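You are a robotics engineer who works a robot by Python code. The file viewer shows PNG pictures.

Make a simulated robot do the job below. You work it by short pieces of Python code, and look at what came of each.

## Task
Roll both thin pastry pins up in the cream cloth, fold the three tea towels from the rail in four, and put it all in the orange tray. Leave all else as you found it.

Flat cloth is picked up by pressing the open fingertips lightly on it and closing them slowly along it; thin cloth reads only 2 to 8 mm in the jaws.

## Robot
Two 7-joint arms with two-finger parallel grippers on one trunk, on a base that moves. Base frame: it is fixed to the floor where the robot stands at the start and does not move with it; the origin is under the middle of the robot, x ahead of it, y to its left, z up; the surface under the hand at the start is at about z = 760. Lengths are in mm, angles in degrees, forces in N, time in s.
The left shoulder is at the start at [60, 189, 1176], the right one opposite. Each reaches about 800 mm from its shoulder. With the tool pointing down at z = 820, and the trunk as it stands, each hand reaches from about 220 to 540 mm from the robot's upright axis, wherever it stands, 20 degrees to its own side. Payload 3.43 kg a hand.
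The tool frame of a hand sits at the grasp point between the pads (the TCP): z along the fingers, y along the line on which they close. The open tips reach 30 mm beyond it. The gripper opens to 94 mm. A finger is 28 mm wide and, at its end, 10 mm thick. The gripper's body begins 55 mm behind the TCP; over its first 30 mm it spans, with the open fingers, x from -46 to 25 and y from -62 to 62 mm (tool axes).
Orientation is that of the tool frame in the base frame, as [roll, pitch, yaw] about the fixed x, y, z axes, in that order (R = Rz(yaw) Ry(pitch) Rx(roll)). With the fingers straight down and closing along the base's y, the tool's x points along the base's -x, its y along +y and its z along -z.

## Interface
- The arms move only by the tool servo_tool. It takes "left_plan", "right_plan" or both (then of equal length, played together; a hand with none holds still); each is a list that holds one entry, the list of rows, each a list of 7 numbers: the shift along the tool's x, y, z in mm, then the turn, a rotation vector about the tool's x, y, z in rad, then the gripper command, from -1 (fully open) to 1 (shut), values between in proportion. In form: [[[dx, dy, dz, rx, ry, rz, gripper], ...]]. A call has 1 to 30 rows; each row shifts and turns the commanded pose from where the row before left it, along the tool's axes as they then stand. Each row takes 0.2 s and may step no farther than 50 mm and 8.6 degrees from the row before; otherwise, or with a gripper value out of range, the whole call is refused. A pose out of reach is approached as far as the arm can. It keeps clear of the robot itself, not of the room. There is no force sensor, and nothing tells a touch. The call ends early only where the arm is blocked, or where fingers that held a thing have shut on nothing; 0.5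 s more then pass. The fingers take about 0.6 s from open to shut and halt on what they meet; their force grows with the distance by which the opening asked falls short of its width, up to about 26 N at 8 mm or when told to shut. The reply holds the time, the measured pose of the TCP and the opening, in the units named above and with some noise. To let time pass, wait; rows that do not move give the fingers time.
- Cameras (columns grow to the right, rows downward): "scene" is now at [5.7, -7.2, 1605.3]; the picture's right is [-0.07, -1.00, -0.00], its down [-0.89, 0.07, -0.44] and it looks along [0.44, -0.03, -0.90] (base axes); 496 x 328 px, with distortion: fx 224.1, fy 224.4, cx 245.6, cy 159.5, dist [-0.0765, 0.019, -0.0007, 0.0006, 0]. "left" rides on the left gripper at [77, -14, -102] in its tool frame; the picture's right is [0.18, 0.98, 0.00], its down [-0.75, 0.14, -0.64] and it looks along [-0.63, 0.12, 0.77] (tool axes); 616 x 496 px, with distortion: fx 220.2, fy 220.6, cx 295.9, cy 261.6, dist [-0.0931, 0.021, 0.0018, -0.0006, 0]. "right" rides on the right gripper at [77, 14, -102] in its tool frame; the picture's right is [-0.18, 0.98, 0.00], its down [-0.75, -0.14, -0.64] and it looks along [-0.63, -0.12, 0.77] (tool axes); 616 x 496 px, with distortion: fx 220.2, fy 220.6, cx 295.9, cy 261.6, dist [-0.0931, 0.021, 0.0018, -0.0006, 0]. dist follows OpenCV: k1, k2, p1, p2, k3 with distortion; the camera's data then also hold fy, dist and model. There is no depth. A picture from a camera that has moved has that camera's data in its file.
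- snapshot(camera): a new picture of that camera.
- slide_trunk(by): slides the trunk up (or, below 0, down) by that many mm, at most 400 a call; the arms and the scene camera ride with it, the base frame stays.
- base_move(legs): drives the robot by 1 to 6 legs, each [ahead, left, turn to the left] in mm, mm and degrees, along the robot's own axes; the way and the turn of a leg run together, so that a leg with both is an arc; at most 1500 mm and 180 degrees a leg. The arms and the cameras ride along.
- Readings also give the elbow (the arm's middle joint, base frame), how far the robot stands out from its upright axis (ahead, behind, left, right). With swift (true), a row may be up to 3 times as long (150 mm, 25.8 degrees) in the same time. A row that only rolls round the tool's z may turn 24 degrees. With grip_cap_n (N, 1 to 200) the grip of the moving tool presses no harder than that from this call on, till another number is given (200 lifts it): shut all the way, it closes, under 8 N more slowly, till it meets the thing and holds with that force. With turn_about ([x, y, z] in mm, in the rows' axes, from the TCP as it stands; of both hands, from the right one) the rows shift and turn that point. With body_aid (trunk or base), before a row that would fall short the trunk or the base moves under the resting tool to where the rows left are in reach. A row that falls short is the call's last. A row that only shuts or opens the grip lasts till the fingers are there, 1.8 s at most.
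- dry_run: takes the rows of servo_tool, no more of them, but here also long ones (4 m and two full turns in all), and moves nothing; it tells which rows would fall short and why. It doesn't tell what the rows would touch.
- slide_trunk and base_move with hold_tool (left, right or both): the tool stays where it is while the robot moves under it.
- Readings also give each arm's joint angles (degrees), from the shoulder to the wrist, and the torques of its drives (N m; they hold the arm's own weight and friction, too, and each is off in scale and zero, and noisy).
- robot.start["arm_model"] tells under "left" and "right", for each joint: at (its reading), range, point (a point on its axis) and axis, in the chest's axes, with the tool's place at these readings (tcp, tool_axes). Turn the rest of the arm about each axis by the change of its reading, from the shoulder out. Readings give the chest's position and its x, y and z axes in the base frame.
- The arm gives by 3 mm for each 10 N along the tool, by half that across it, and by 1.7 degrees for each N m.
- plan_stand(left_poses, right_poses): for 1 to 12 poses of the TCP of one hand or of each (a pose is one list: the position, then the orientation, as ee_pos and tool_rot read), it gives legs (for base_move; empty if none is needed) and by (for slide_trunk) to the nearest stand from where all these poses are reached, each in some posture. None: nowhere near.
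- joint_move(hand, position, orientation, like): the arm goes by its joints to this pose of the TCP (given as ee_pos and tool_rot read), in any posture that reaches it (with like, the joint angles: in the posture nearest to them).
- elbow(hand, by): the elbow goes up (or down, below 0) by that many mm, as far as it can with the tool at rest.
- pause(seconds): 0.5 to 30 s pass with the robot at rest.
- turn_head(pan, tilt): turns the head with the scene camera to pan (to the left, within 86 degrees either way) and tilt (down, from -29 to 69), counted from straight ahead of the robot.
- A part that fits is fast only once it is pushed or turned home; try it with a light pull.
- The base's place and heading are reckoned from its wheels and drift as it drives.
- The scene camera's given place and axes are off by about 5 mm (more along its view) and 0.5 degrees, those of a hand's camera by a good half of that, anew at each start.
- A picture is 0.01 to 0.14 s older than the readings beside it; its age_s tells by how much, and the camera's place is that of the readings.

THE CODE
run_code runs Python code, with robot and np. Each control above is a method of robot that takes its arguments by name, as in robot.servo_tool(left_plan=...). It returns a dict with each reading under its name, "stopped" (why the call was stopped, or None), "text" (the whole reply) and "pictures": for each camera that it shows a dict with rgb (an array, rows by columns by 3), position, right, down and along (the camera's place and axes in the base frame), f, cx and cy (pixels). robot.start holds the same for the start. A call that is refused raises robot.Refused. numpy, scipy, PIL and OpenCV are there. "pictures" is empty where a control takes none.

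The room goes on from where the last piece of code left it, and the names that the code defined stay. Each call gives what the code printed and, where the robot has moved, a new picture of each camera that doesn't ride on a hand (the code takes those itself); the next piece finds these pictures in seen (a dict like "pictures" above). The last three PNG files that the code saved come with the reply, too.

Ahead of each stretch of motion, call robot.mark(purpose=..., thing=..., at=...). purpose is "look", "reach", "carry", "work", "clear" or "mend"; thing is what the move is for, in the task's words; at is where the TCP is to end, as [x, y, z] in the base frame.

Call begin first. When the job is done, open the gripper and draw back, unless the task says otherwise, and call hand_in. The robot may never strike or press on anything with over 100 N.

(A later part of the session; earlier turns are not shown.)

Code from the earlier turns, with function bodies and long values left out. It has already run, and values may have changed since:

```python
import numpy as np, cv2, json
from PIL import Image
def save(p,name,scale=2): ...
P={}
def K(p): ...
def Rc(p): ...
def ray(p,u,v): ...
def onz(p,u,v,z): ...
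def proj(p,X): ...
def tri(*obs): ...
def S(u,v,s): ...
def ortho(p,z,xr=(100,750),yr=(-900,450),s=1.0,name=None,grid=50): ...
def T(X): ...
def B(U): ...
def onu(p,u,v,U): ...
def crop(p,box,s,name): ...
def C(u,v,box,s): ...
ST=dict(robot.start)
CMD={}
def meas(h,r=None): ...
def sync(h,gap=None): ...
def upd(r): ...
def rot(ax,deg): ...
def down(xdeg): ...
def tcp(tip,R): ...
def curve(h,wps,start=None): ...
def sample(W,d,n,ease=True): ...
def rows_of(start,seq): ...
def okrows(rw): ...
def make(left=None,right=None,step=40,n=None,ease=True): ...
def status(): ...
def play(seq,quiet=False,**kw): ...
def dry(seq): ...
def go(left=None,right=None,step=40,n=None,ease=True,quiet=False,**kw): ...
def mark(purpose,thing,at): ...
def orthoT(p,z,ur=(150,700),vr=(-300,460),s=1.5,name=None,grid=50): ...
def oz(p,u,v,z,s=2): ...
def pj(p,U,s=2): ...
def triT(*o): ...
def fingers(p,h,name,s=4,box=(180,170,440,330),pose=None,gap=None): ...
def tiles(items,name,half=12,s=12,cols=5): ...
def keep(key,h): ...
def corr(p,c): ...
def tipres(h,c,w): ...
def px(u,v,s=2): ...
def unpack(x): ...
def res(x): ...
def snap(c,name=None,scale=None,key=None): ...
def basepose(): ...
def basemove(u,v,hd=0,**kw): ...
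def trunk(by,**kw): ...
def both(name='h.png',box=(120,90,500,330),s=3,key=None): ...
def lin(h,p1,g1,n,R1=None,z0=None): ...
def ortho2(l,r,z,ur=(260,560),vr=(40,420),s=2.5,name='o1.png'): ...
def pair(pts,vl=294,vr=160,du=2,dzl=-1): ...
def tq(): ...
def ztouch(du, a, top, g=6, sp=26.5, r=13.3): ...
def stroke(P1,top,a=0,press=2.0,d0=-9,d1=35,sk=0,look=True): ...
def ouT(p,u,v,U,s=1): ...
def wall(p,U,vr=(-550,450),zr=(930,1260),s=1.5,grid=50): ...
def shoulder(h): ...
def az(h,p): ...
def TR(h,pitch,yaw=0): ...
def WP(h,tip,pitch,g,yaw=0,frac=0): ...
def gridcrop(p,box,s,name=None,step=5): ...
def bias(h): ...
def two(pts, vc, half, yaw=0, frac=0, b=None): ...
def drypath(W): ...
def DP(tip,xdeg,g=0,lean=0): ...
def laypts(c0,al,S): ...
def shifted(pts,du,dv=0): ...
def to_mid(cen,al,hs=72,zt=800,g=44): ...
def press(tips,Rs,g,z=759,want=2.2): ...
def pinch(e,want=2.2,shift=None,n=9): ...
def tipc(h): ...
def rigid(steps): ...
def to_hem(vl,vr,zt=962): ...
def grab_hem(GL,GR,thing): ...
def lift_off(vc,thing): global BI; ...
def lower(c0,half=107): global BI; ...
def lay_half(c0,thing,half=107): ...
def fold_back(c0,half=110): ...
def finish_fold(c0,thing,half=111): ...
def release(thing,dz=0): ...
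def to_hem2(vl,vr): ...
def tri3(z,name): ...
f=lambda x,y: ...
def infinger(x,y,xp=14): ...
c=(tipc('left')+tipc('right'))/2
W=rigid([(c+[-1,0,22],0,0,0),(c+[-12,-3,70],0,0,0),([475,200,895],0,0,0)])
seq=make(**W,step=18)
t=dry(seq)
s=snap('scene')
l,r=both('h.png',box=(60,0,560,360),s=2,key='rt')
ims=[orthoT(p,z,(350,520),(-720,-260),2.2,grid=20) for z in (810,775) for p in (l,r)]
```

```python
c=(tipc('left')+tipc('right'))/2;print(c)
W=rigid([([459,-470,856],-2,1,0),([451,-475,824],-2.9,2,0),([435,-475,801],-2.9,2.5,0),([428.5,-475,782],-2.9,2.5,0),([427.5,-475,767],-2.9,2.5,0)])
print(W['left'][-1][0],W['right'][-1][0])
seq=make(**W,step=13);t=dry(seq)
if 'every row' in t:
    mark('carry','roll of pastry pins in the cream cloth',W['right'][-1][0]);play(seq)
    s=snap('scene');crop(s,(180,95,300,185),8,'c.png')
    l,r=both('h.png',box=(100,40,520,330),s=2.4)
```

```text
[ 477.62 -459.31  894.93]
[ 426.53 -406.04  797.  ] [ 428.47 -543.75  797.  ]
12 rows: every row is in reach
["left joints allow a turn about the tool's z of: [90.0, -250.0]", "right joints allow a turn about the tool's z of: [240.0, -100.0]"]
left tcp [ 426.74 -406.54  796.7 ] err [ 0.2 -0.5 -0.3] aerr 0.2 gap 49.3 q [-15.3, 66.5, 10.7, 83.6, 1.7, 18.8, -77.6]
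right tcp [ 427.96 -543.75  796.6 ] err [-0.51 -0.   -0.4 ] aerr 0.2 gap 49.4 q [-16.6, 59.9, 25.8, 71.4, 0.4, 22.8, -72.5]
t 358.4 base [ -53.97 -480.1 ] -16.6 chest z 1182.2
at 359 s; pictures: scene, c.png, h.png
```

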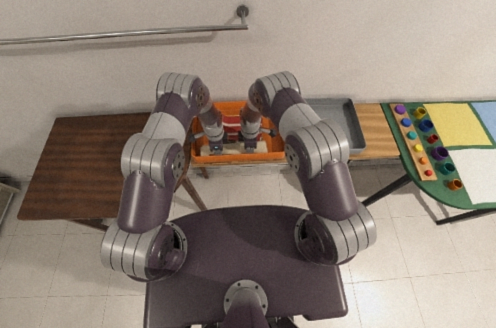

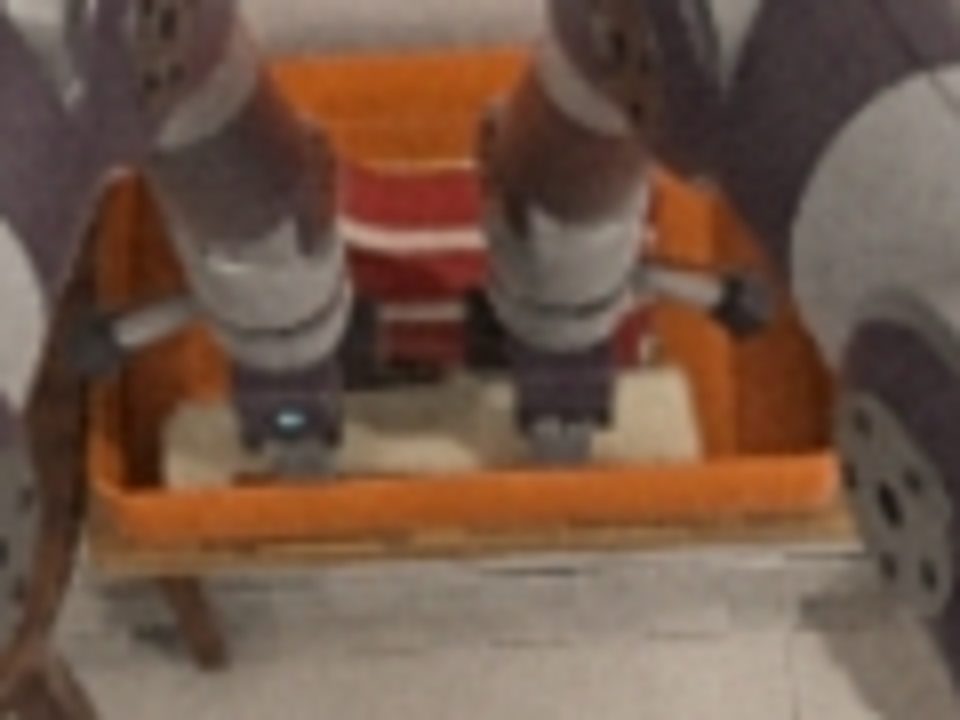

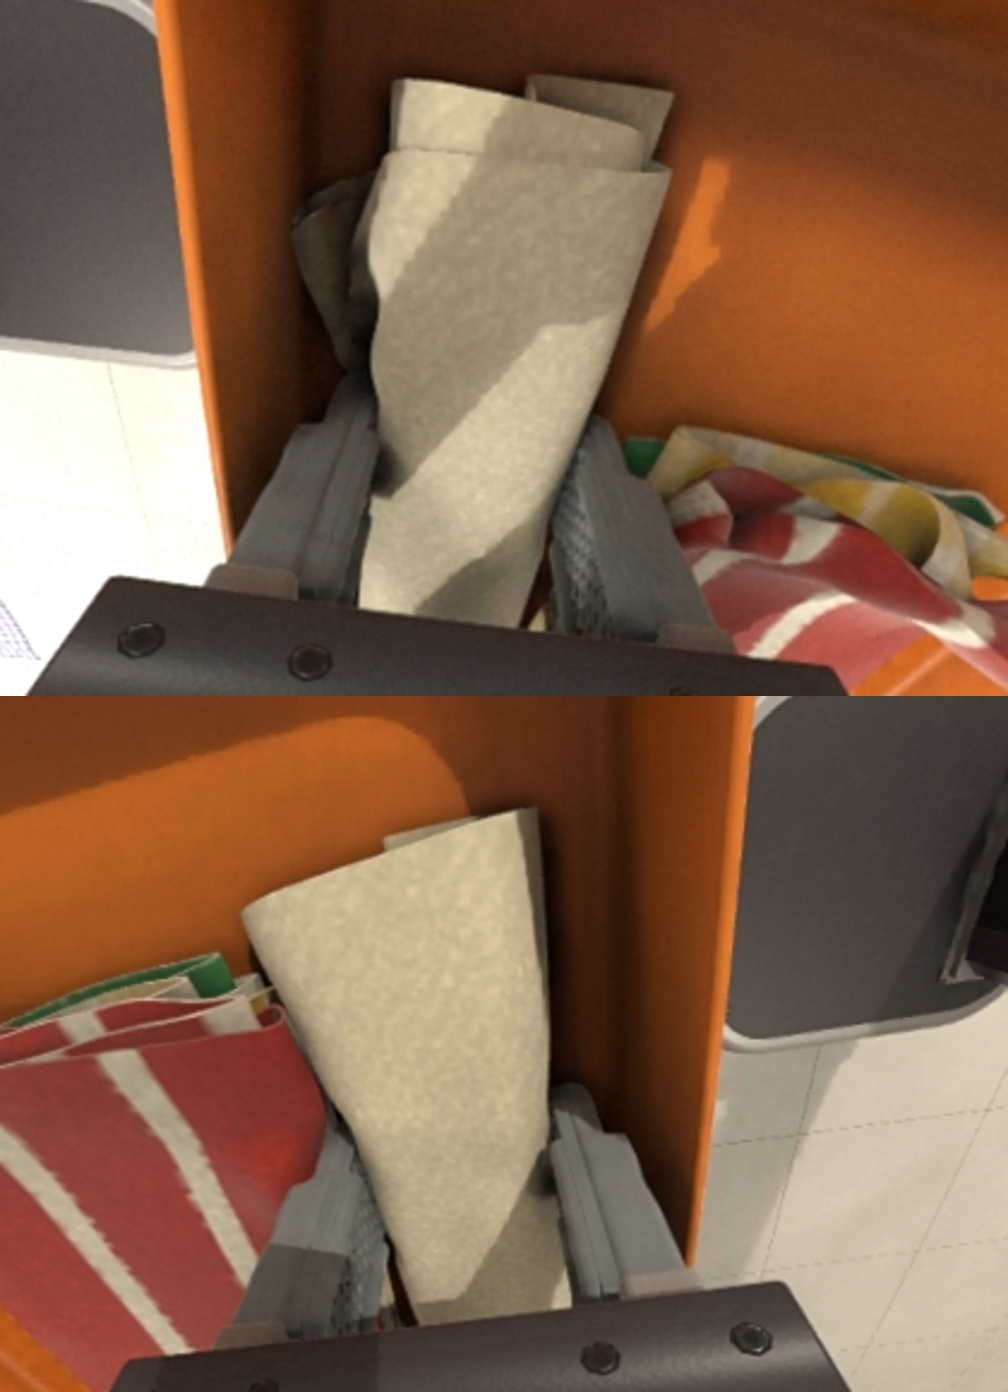

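```python
for i in range(3):
    c=(tipc('left')+tipc('right'))/2
    go(**rigid([(c+[0,0,-4 if i==0 else -3],0,0,0)]),n=1,quiet=True)
    e=[bias(h)[2] for h in('left','right')];print(c,e,[ST[h+'_finger_gap'] for h in('left','right')])
    if max(e)>0.5: break
status()
l,r=both('h.png',box=(100,40,520,330),s=2.4)
```

```text
["left joints allow a turn about the tool's z of: [90.0, -250.0]", "right joints allow a turn about the tool's z of: [240.0, -100.0]"]
[ 427.5 -475.   767. ] [np.float64(1.9009373918977417), np.float64(1.5001788580278799)] [49.4, 49.4]
left tcp [ 427.36 -406.88  794.9 ] err [ 0.82 -0.84  1.9 ] aerr 0.3 gap 49.4 q [-15.3, 67.0, 10.6, 83.1, 1.6, 18.9, -77.5]
right tcp [ 428.13 -543.28  794.5 ] err [-0.34  0.47  1.5 ] aerr 0.3 gap 49.4 q [-16.7, 60.5, 25.8, 70.9, 0.3, 22.7, -72.3]
t 359.2 base [ -53.87 -480.07] -16.6 chest z 1182.3
at 359 s; pictures: scene, h.png
```

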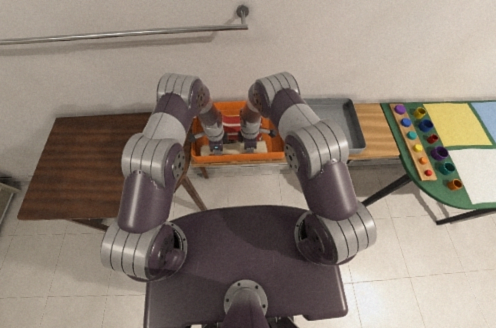

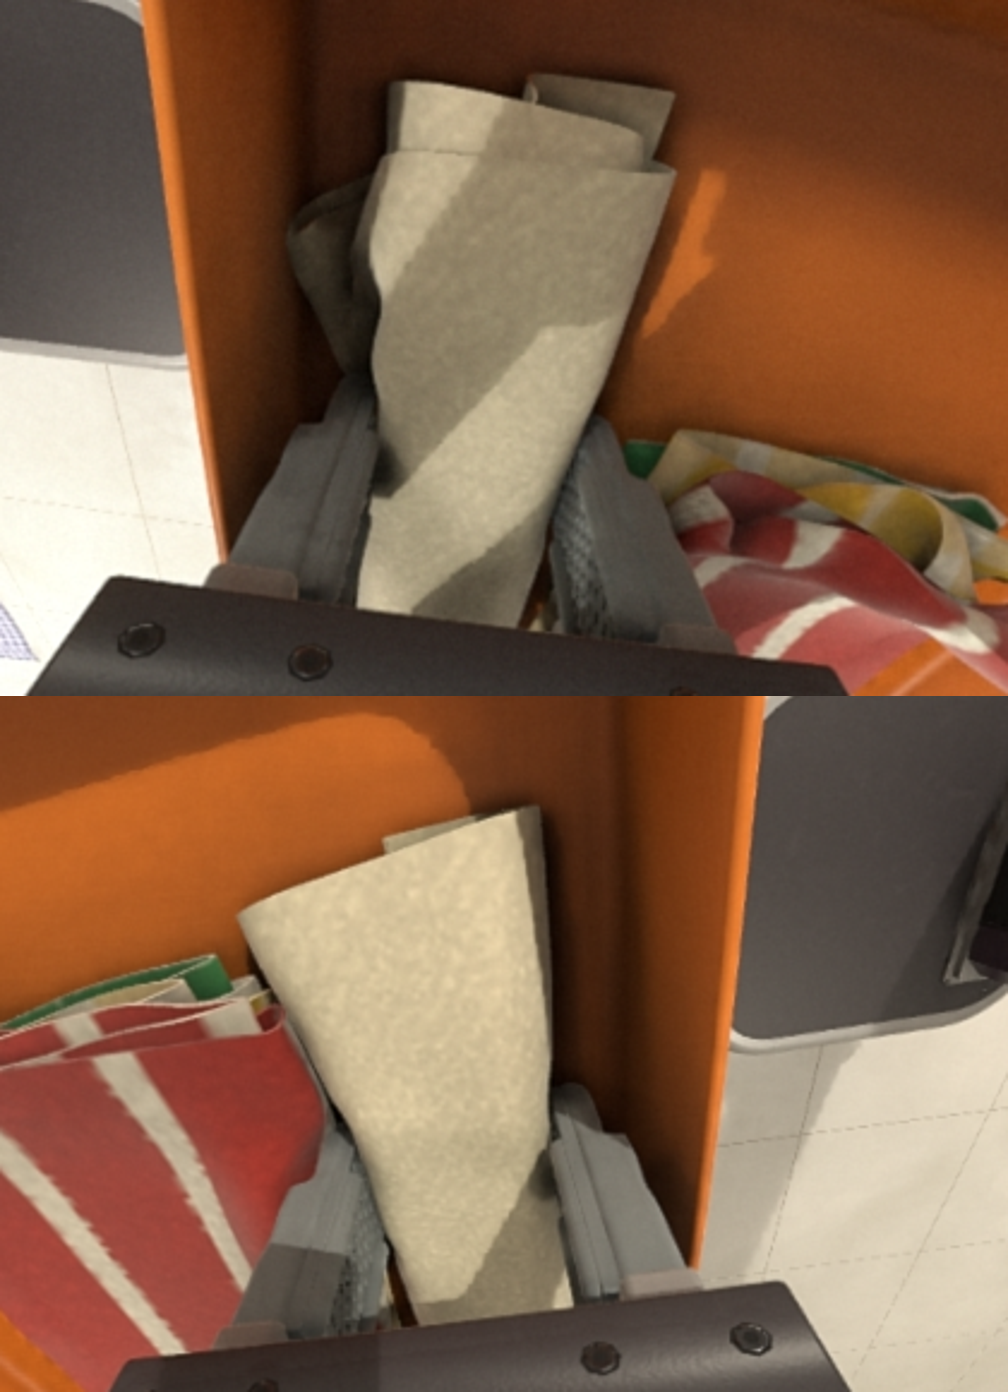

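```python
c=(tipc('left')+tipc('right'))/2
mark('clear','roll of pastry pins in the cream cloth',[430,-544,925])
seq={h:[(CMD[h][0]+np.array([1.5,0,2.5]),CMD[h][1],59)]*3 for h in('left','right')};play(seq,quiet=True,grip_cap_n=200)
print([ST[h+'_finger_gap'] for h in('left','right')])
W=rigid([(c+[2,0,22],0,0,59),(c+[3,0,62],0,0,60),(c+[3,0,130],0,-4,80)]);seq=make(**W,step=18);t=dry(seq)
if 'every row' in t:
    play(seq)
    s=snap('scene');crop(s,(180,85,300,175),8,'c.png')
    l,r=both('h.png',box=(100,20,556,330),s=2.2,key='fin')
    ortho2(l,r,780,ur=(360,680),vr=(-700,-290),s=2.4)
```

```text
["left joints allow a turn about the tool's z of: [90.0, -250.0]", "right joints allow a turn about the tool's z of: [240.0, -100.0]"]
[59.4, 59.4]
9 rows: every row is in reach
["left joints allow a turn about the tool's z of: [100.0, -240.0]", "right joints allow a turn about the tool's z of: [240.0, -100.0]"]
left tcp [ 427.37 -406.56  922.4 ] err [-0.07 -0.5  -0.52] aerr 0.2 gap 80.6 q [-16.0, 45.6, 10.2, 97.5, -2.6, 22.7, -73.1]
right tcp [ 429.28 -543.98  922.8 ] err [-0.1  -0.21 -0.13] aerr 0.2 gap 80.8 q [-17.1, 38.4, 25.8, 85.4, -2.4, 26.7, -69.4]
t 362.3 base [ -53.87 -480.07] -16.6 chest z 1182.1
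at 362 s; pictures: scene, c.png, h.png, o1.png
```

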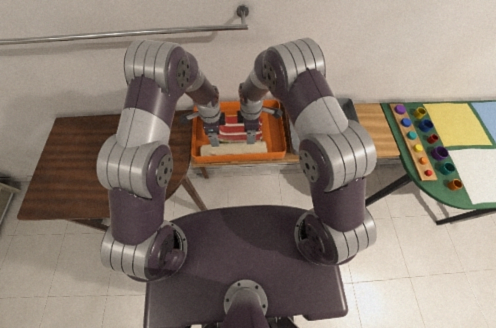

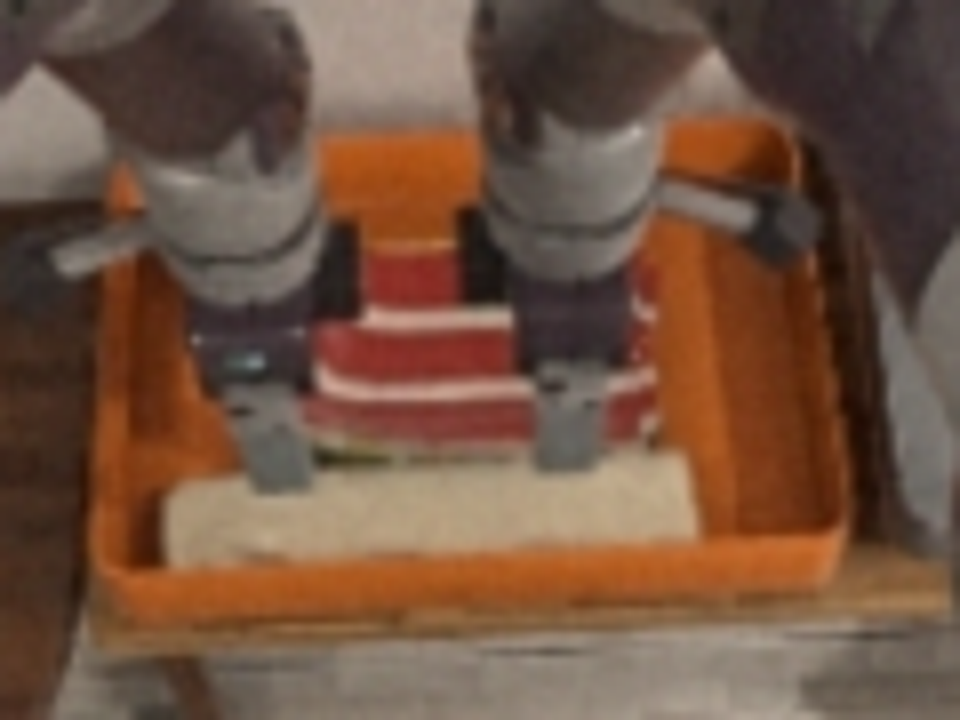

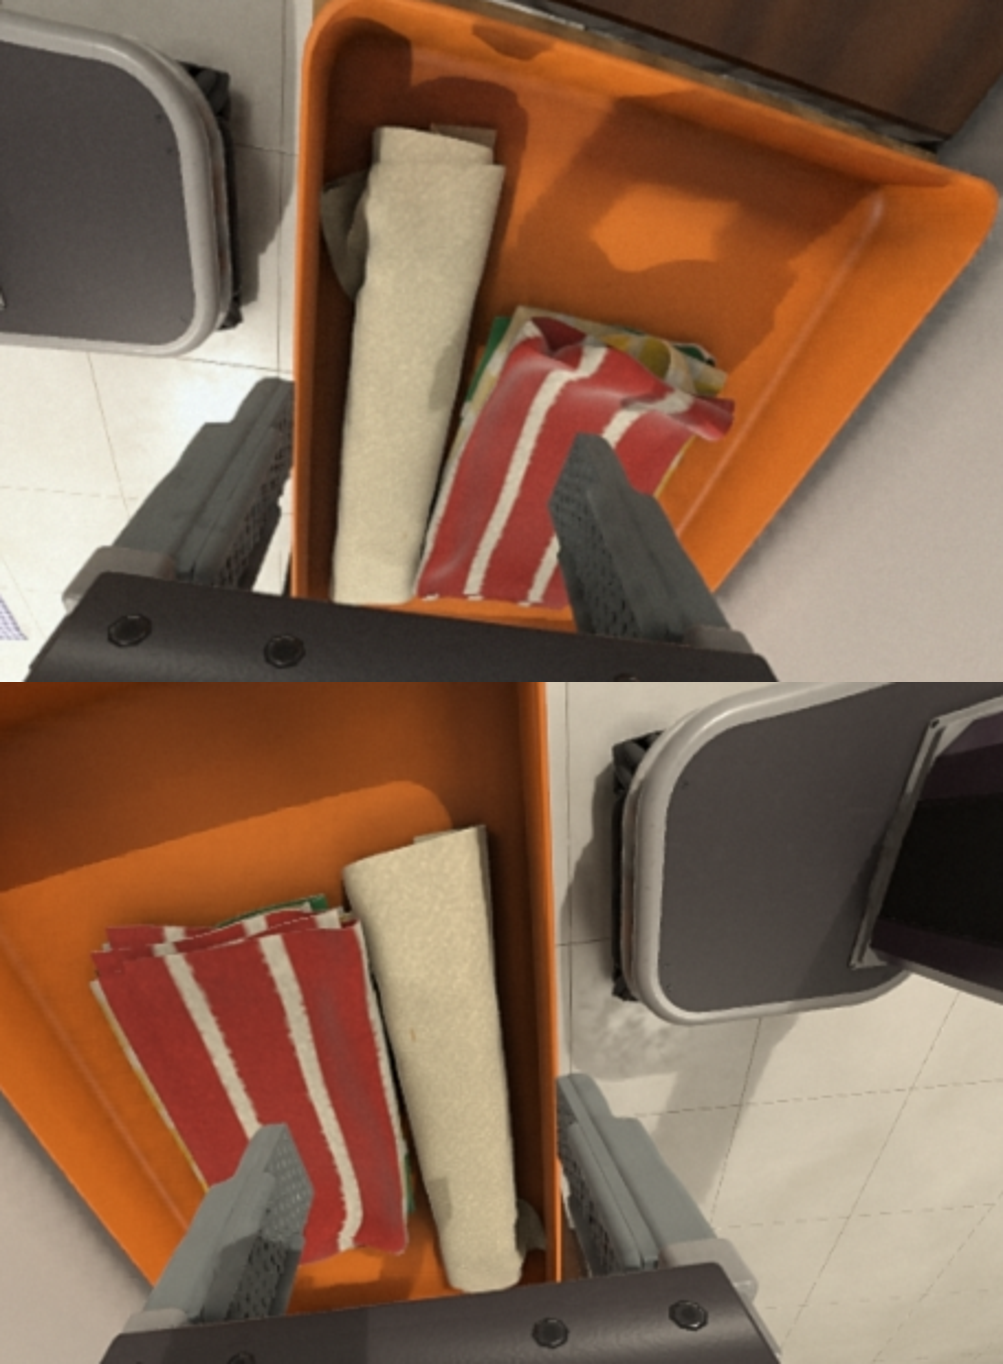

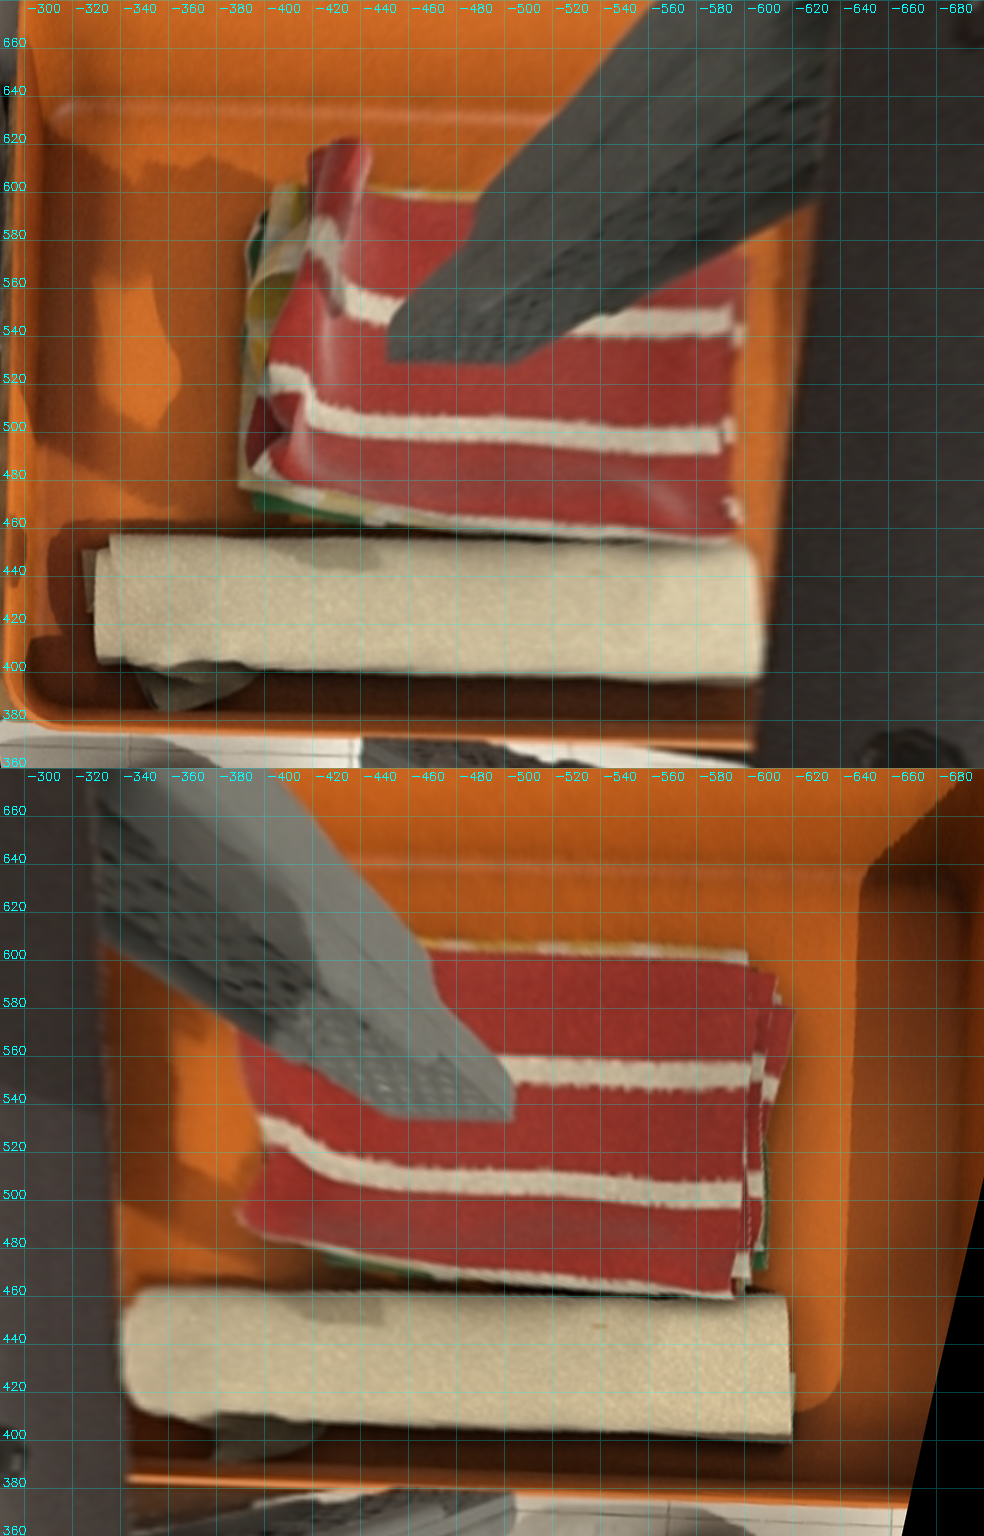

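```python
W={}
for h,v in(('left',-300),('right',-660)):
    R=CMD[h][1];W[h]=[(tcp([365,v,955],R),R,94)]
seq=make(**W,step=35);t=dry(seq)
if 'every row' in t:
    mark('clear','orange tray',W['right'][-1][0]);play(seq)
    s=snap('scene','s.png');crop(s,(180,85,300,175),8,'c.png')
    l,r=both('h.png',box=(0,60,616,380),s=1.8,key='end')
```

```text
6 rows: every row is in reach
["left joints allow a turn about the tool's z of: [80.0, -260.0]", "right joints allow a turn about the tool's z of: [260.0, -80.0]"]
left tcp [ 363.19 -300.11  984.7 ] err [ 0.38 -0.3  -0.22] aerr 0.2 gap 92.8 q [-1.5, 24.8, 14.2, 116.9, 0.2, 19.7, -90.2]
right tcp [ 363.59 -660.22  984.4 ] err [ 0.58 -0.2  -0.53] aerr 0.3 gap 92.8 q [-1.4, 16.8, 29.2, 106.7, -0.4, 23.5, -87.0]
t 364.1 base [ -53.87 -480.07] -16.6 chest z 1176.7
at 364 s; pictures: scene, s.png, c.png, h.png
```

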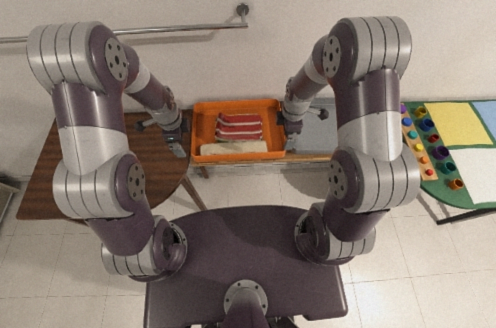

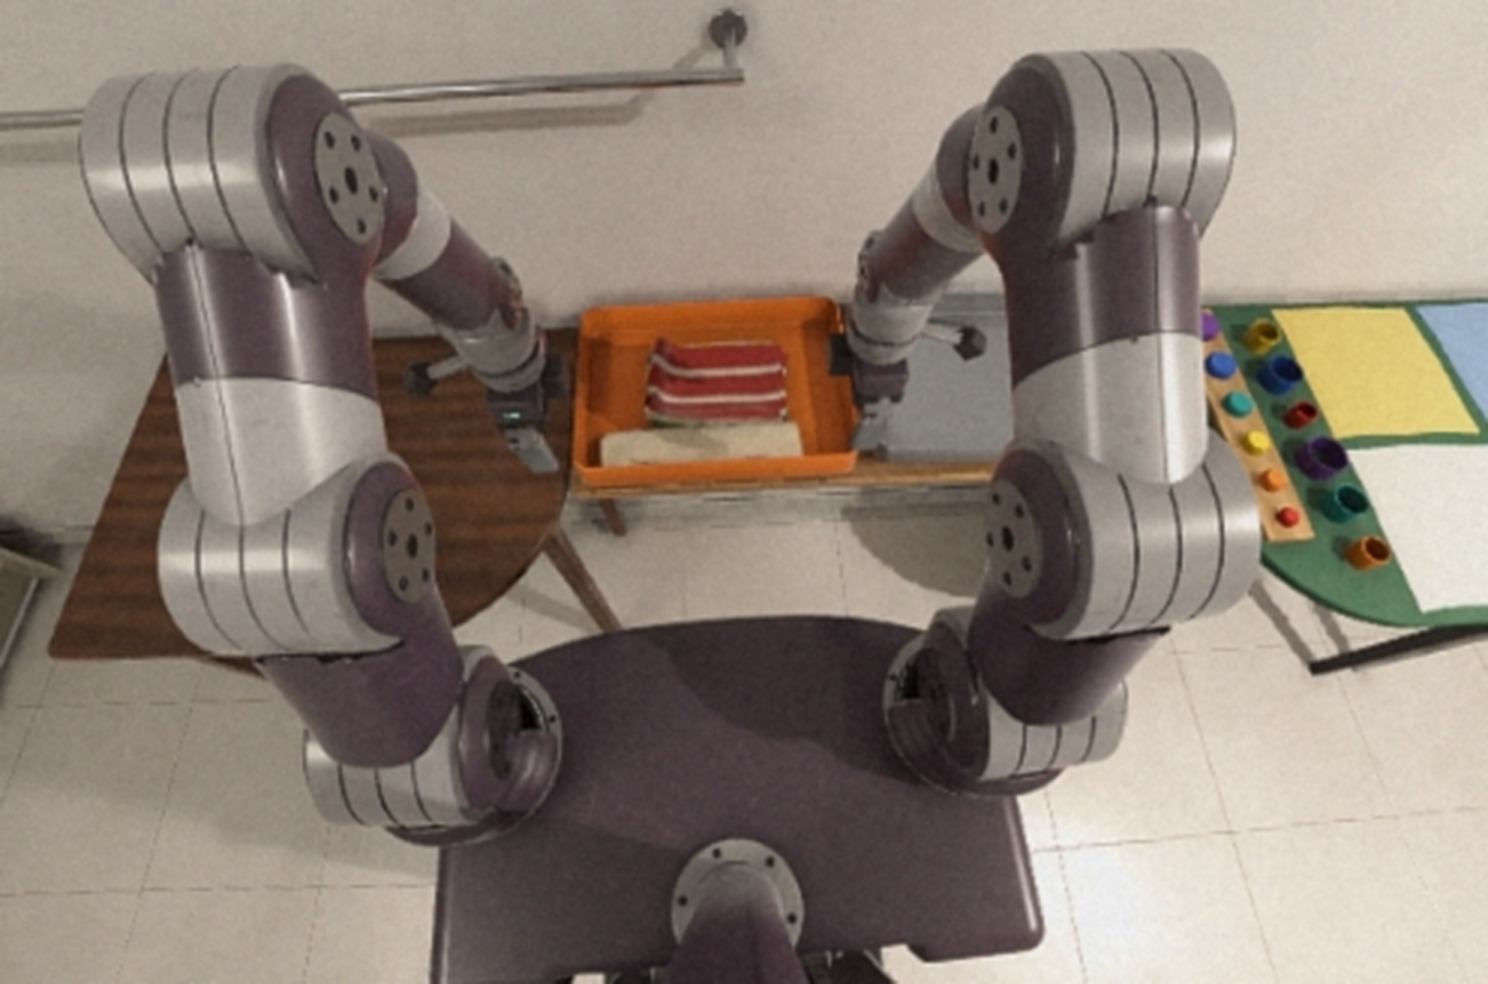

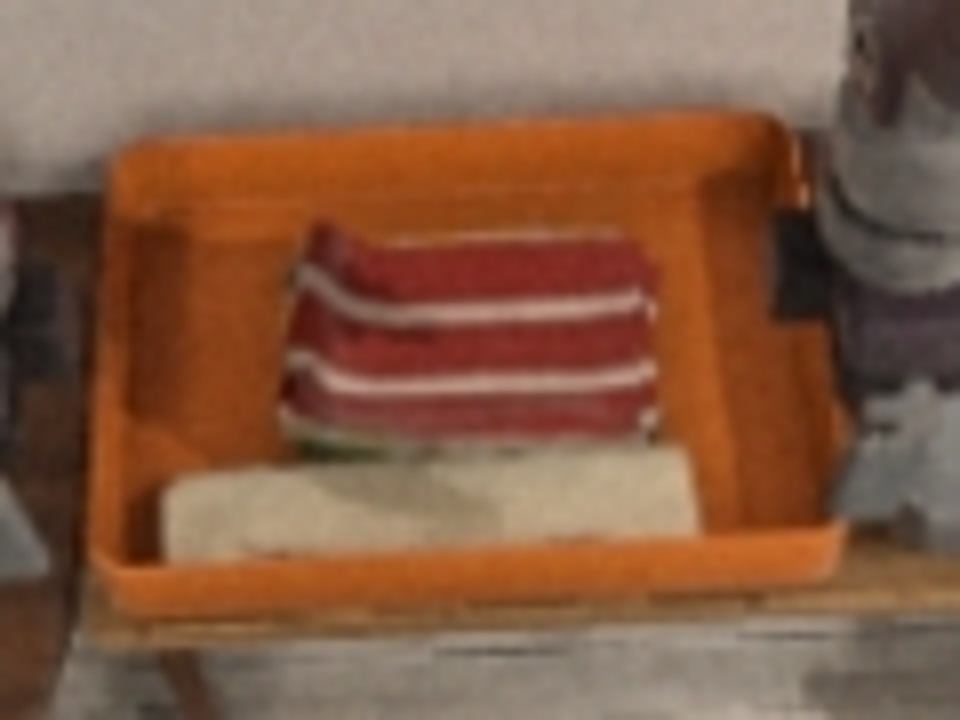

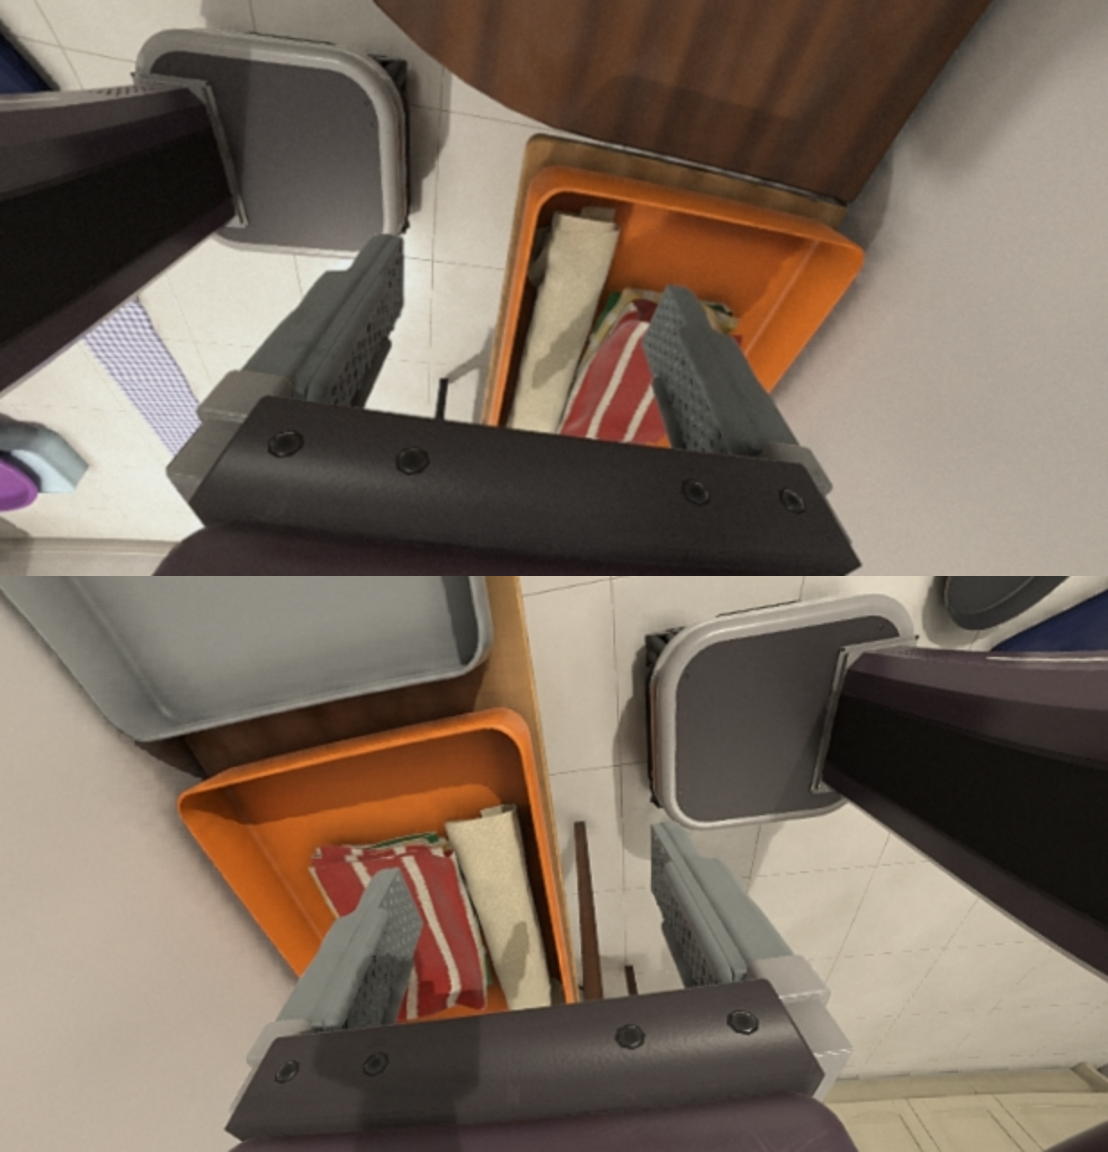

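```python
a=orthoT(P['finr'],784,(385,480),(-640,-470),6,grid=50);b=orthoT(P['endr'],784,(385,480),(-640,-470),6,grid=50)
Image.fromarray(np.vstack([a,b])).save('o1.png')
```

```text
at 364 s; pictures: o1.png
```

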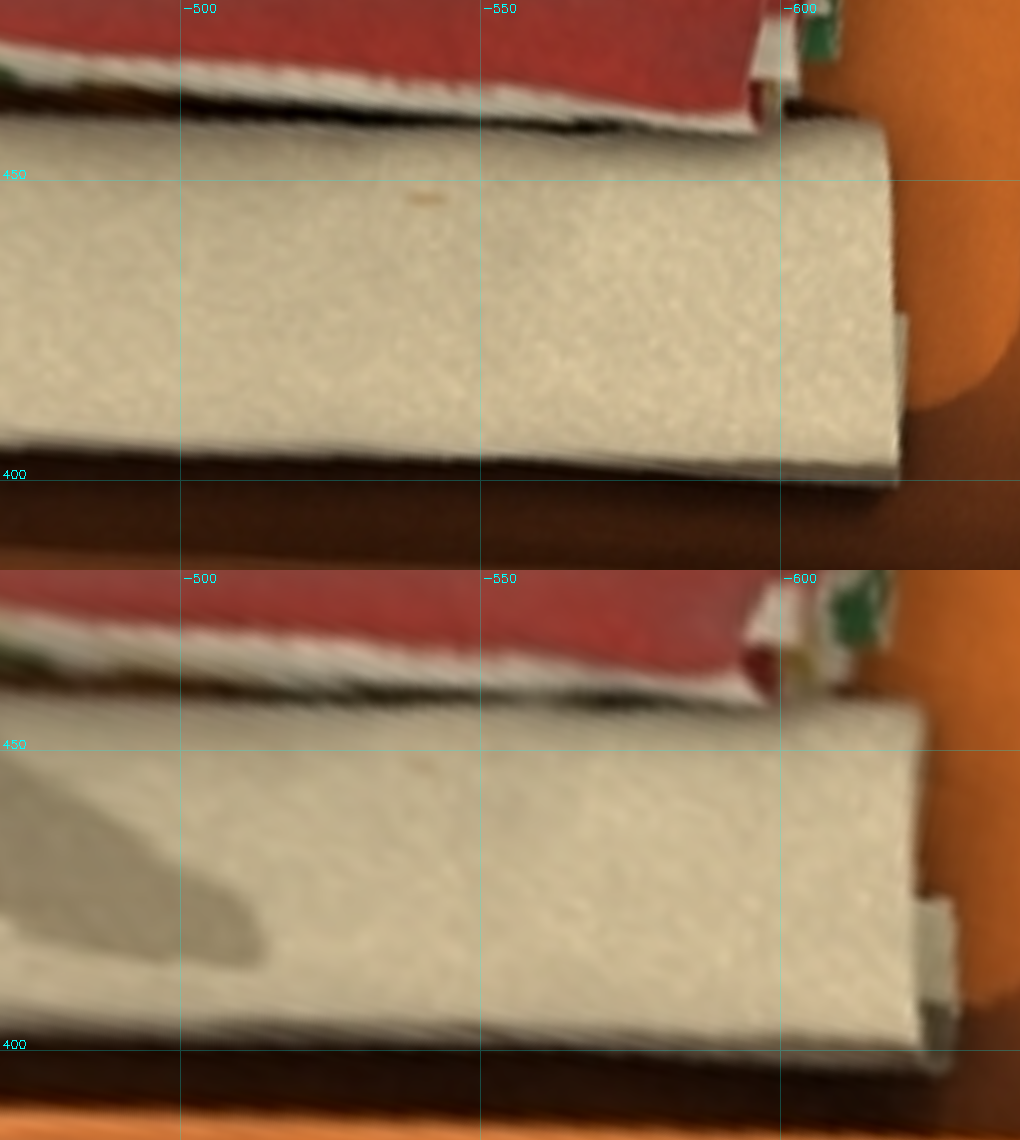

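Request:
hand_in()

```text
Handed in.
```

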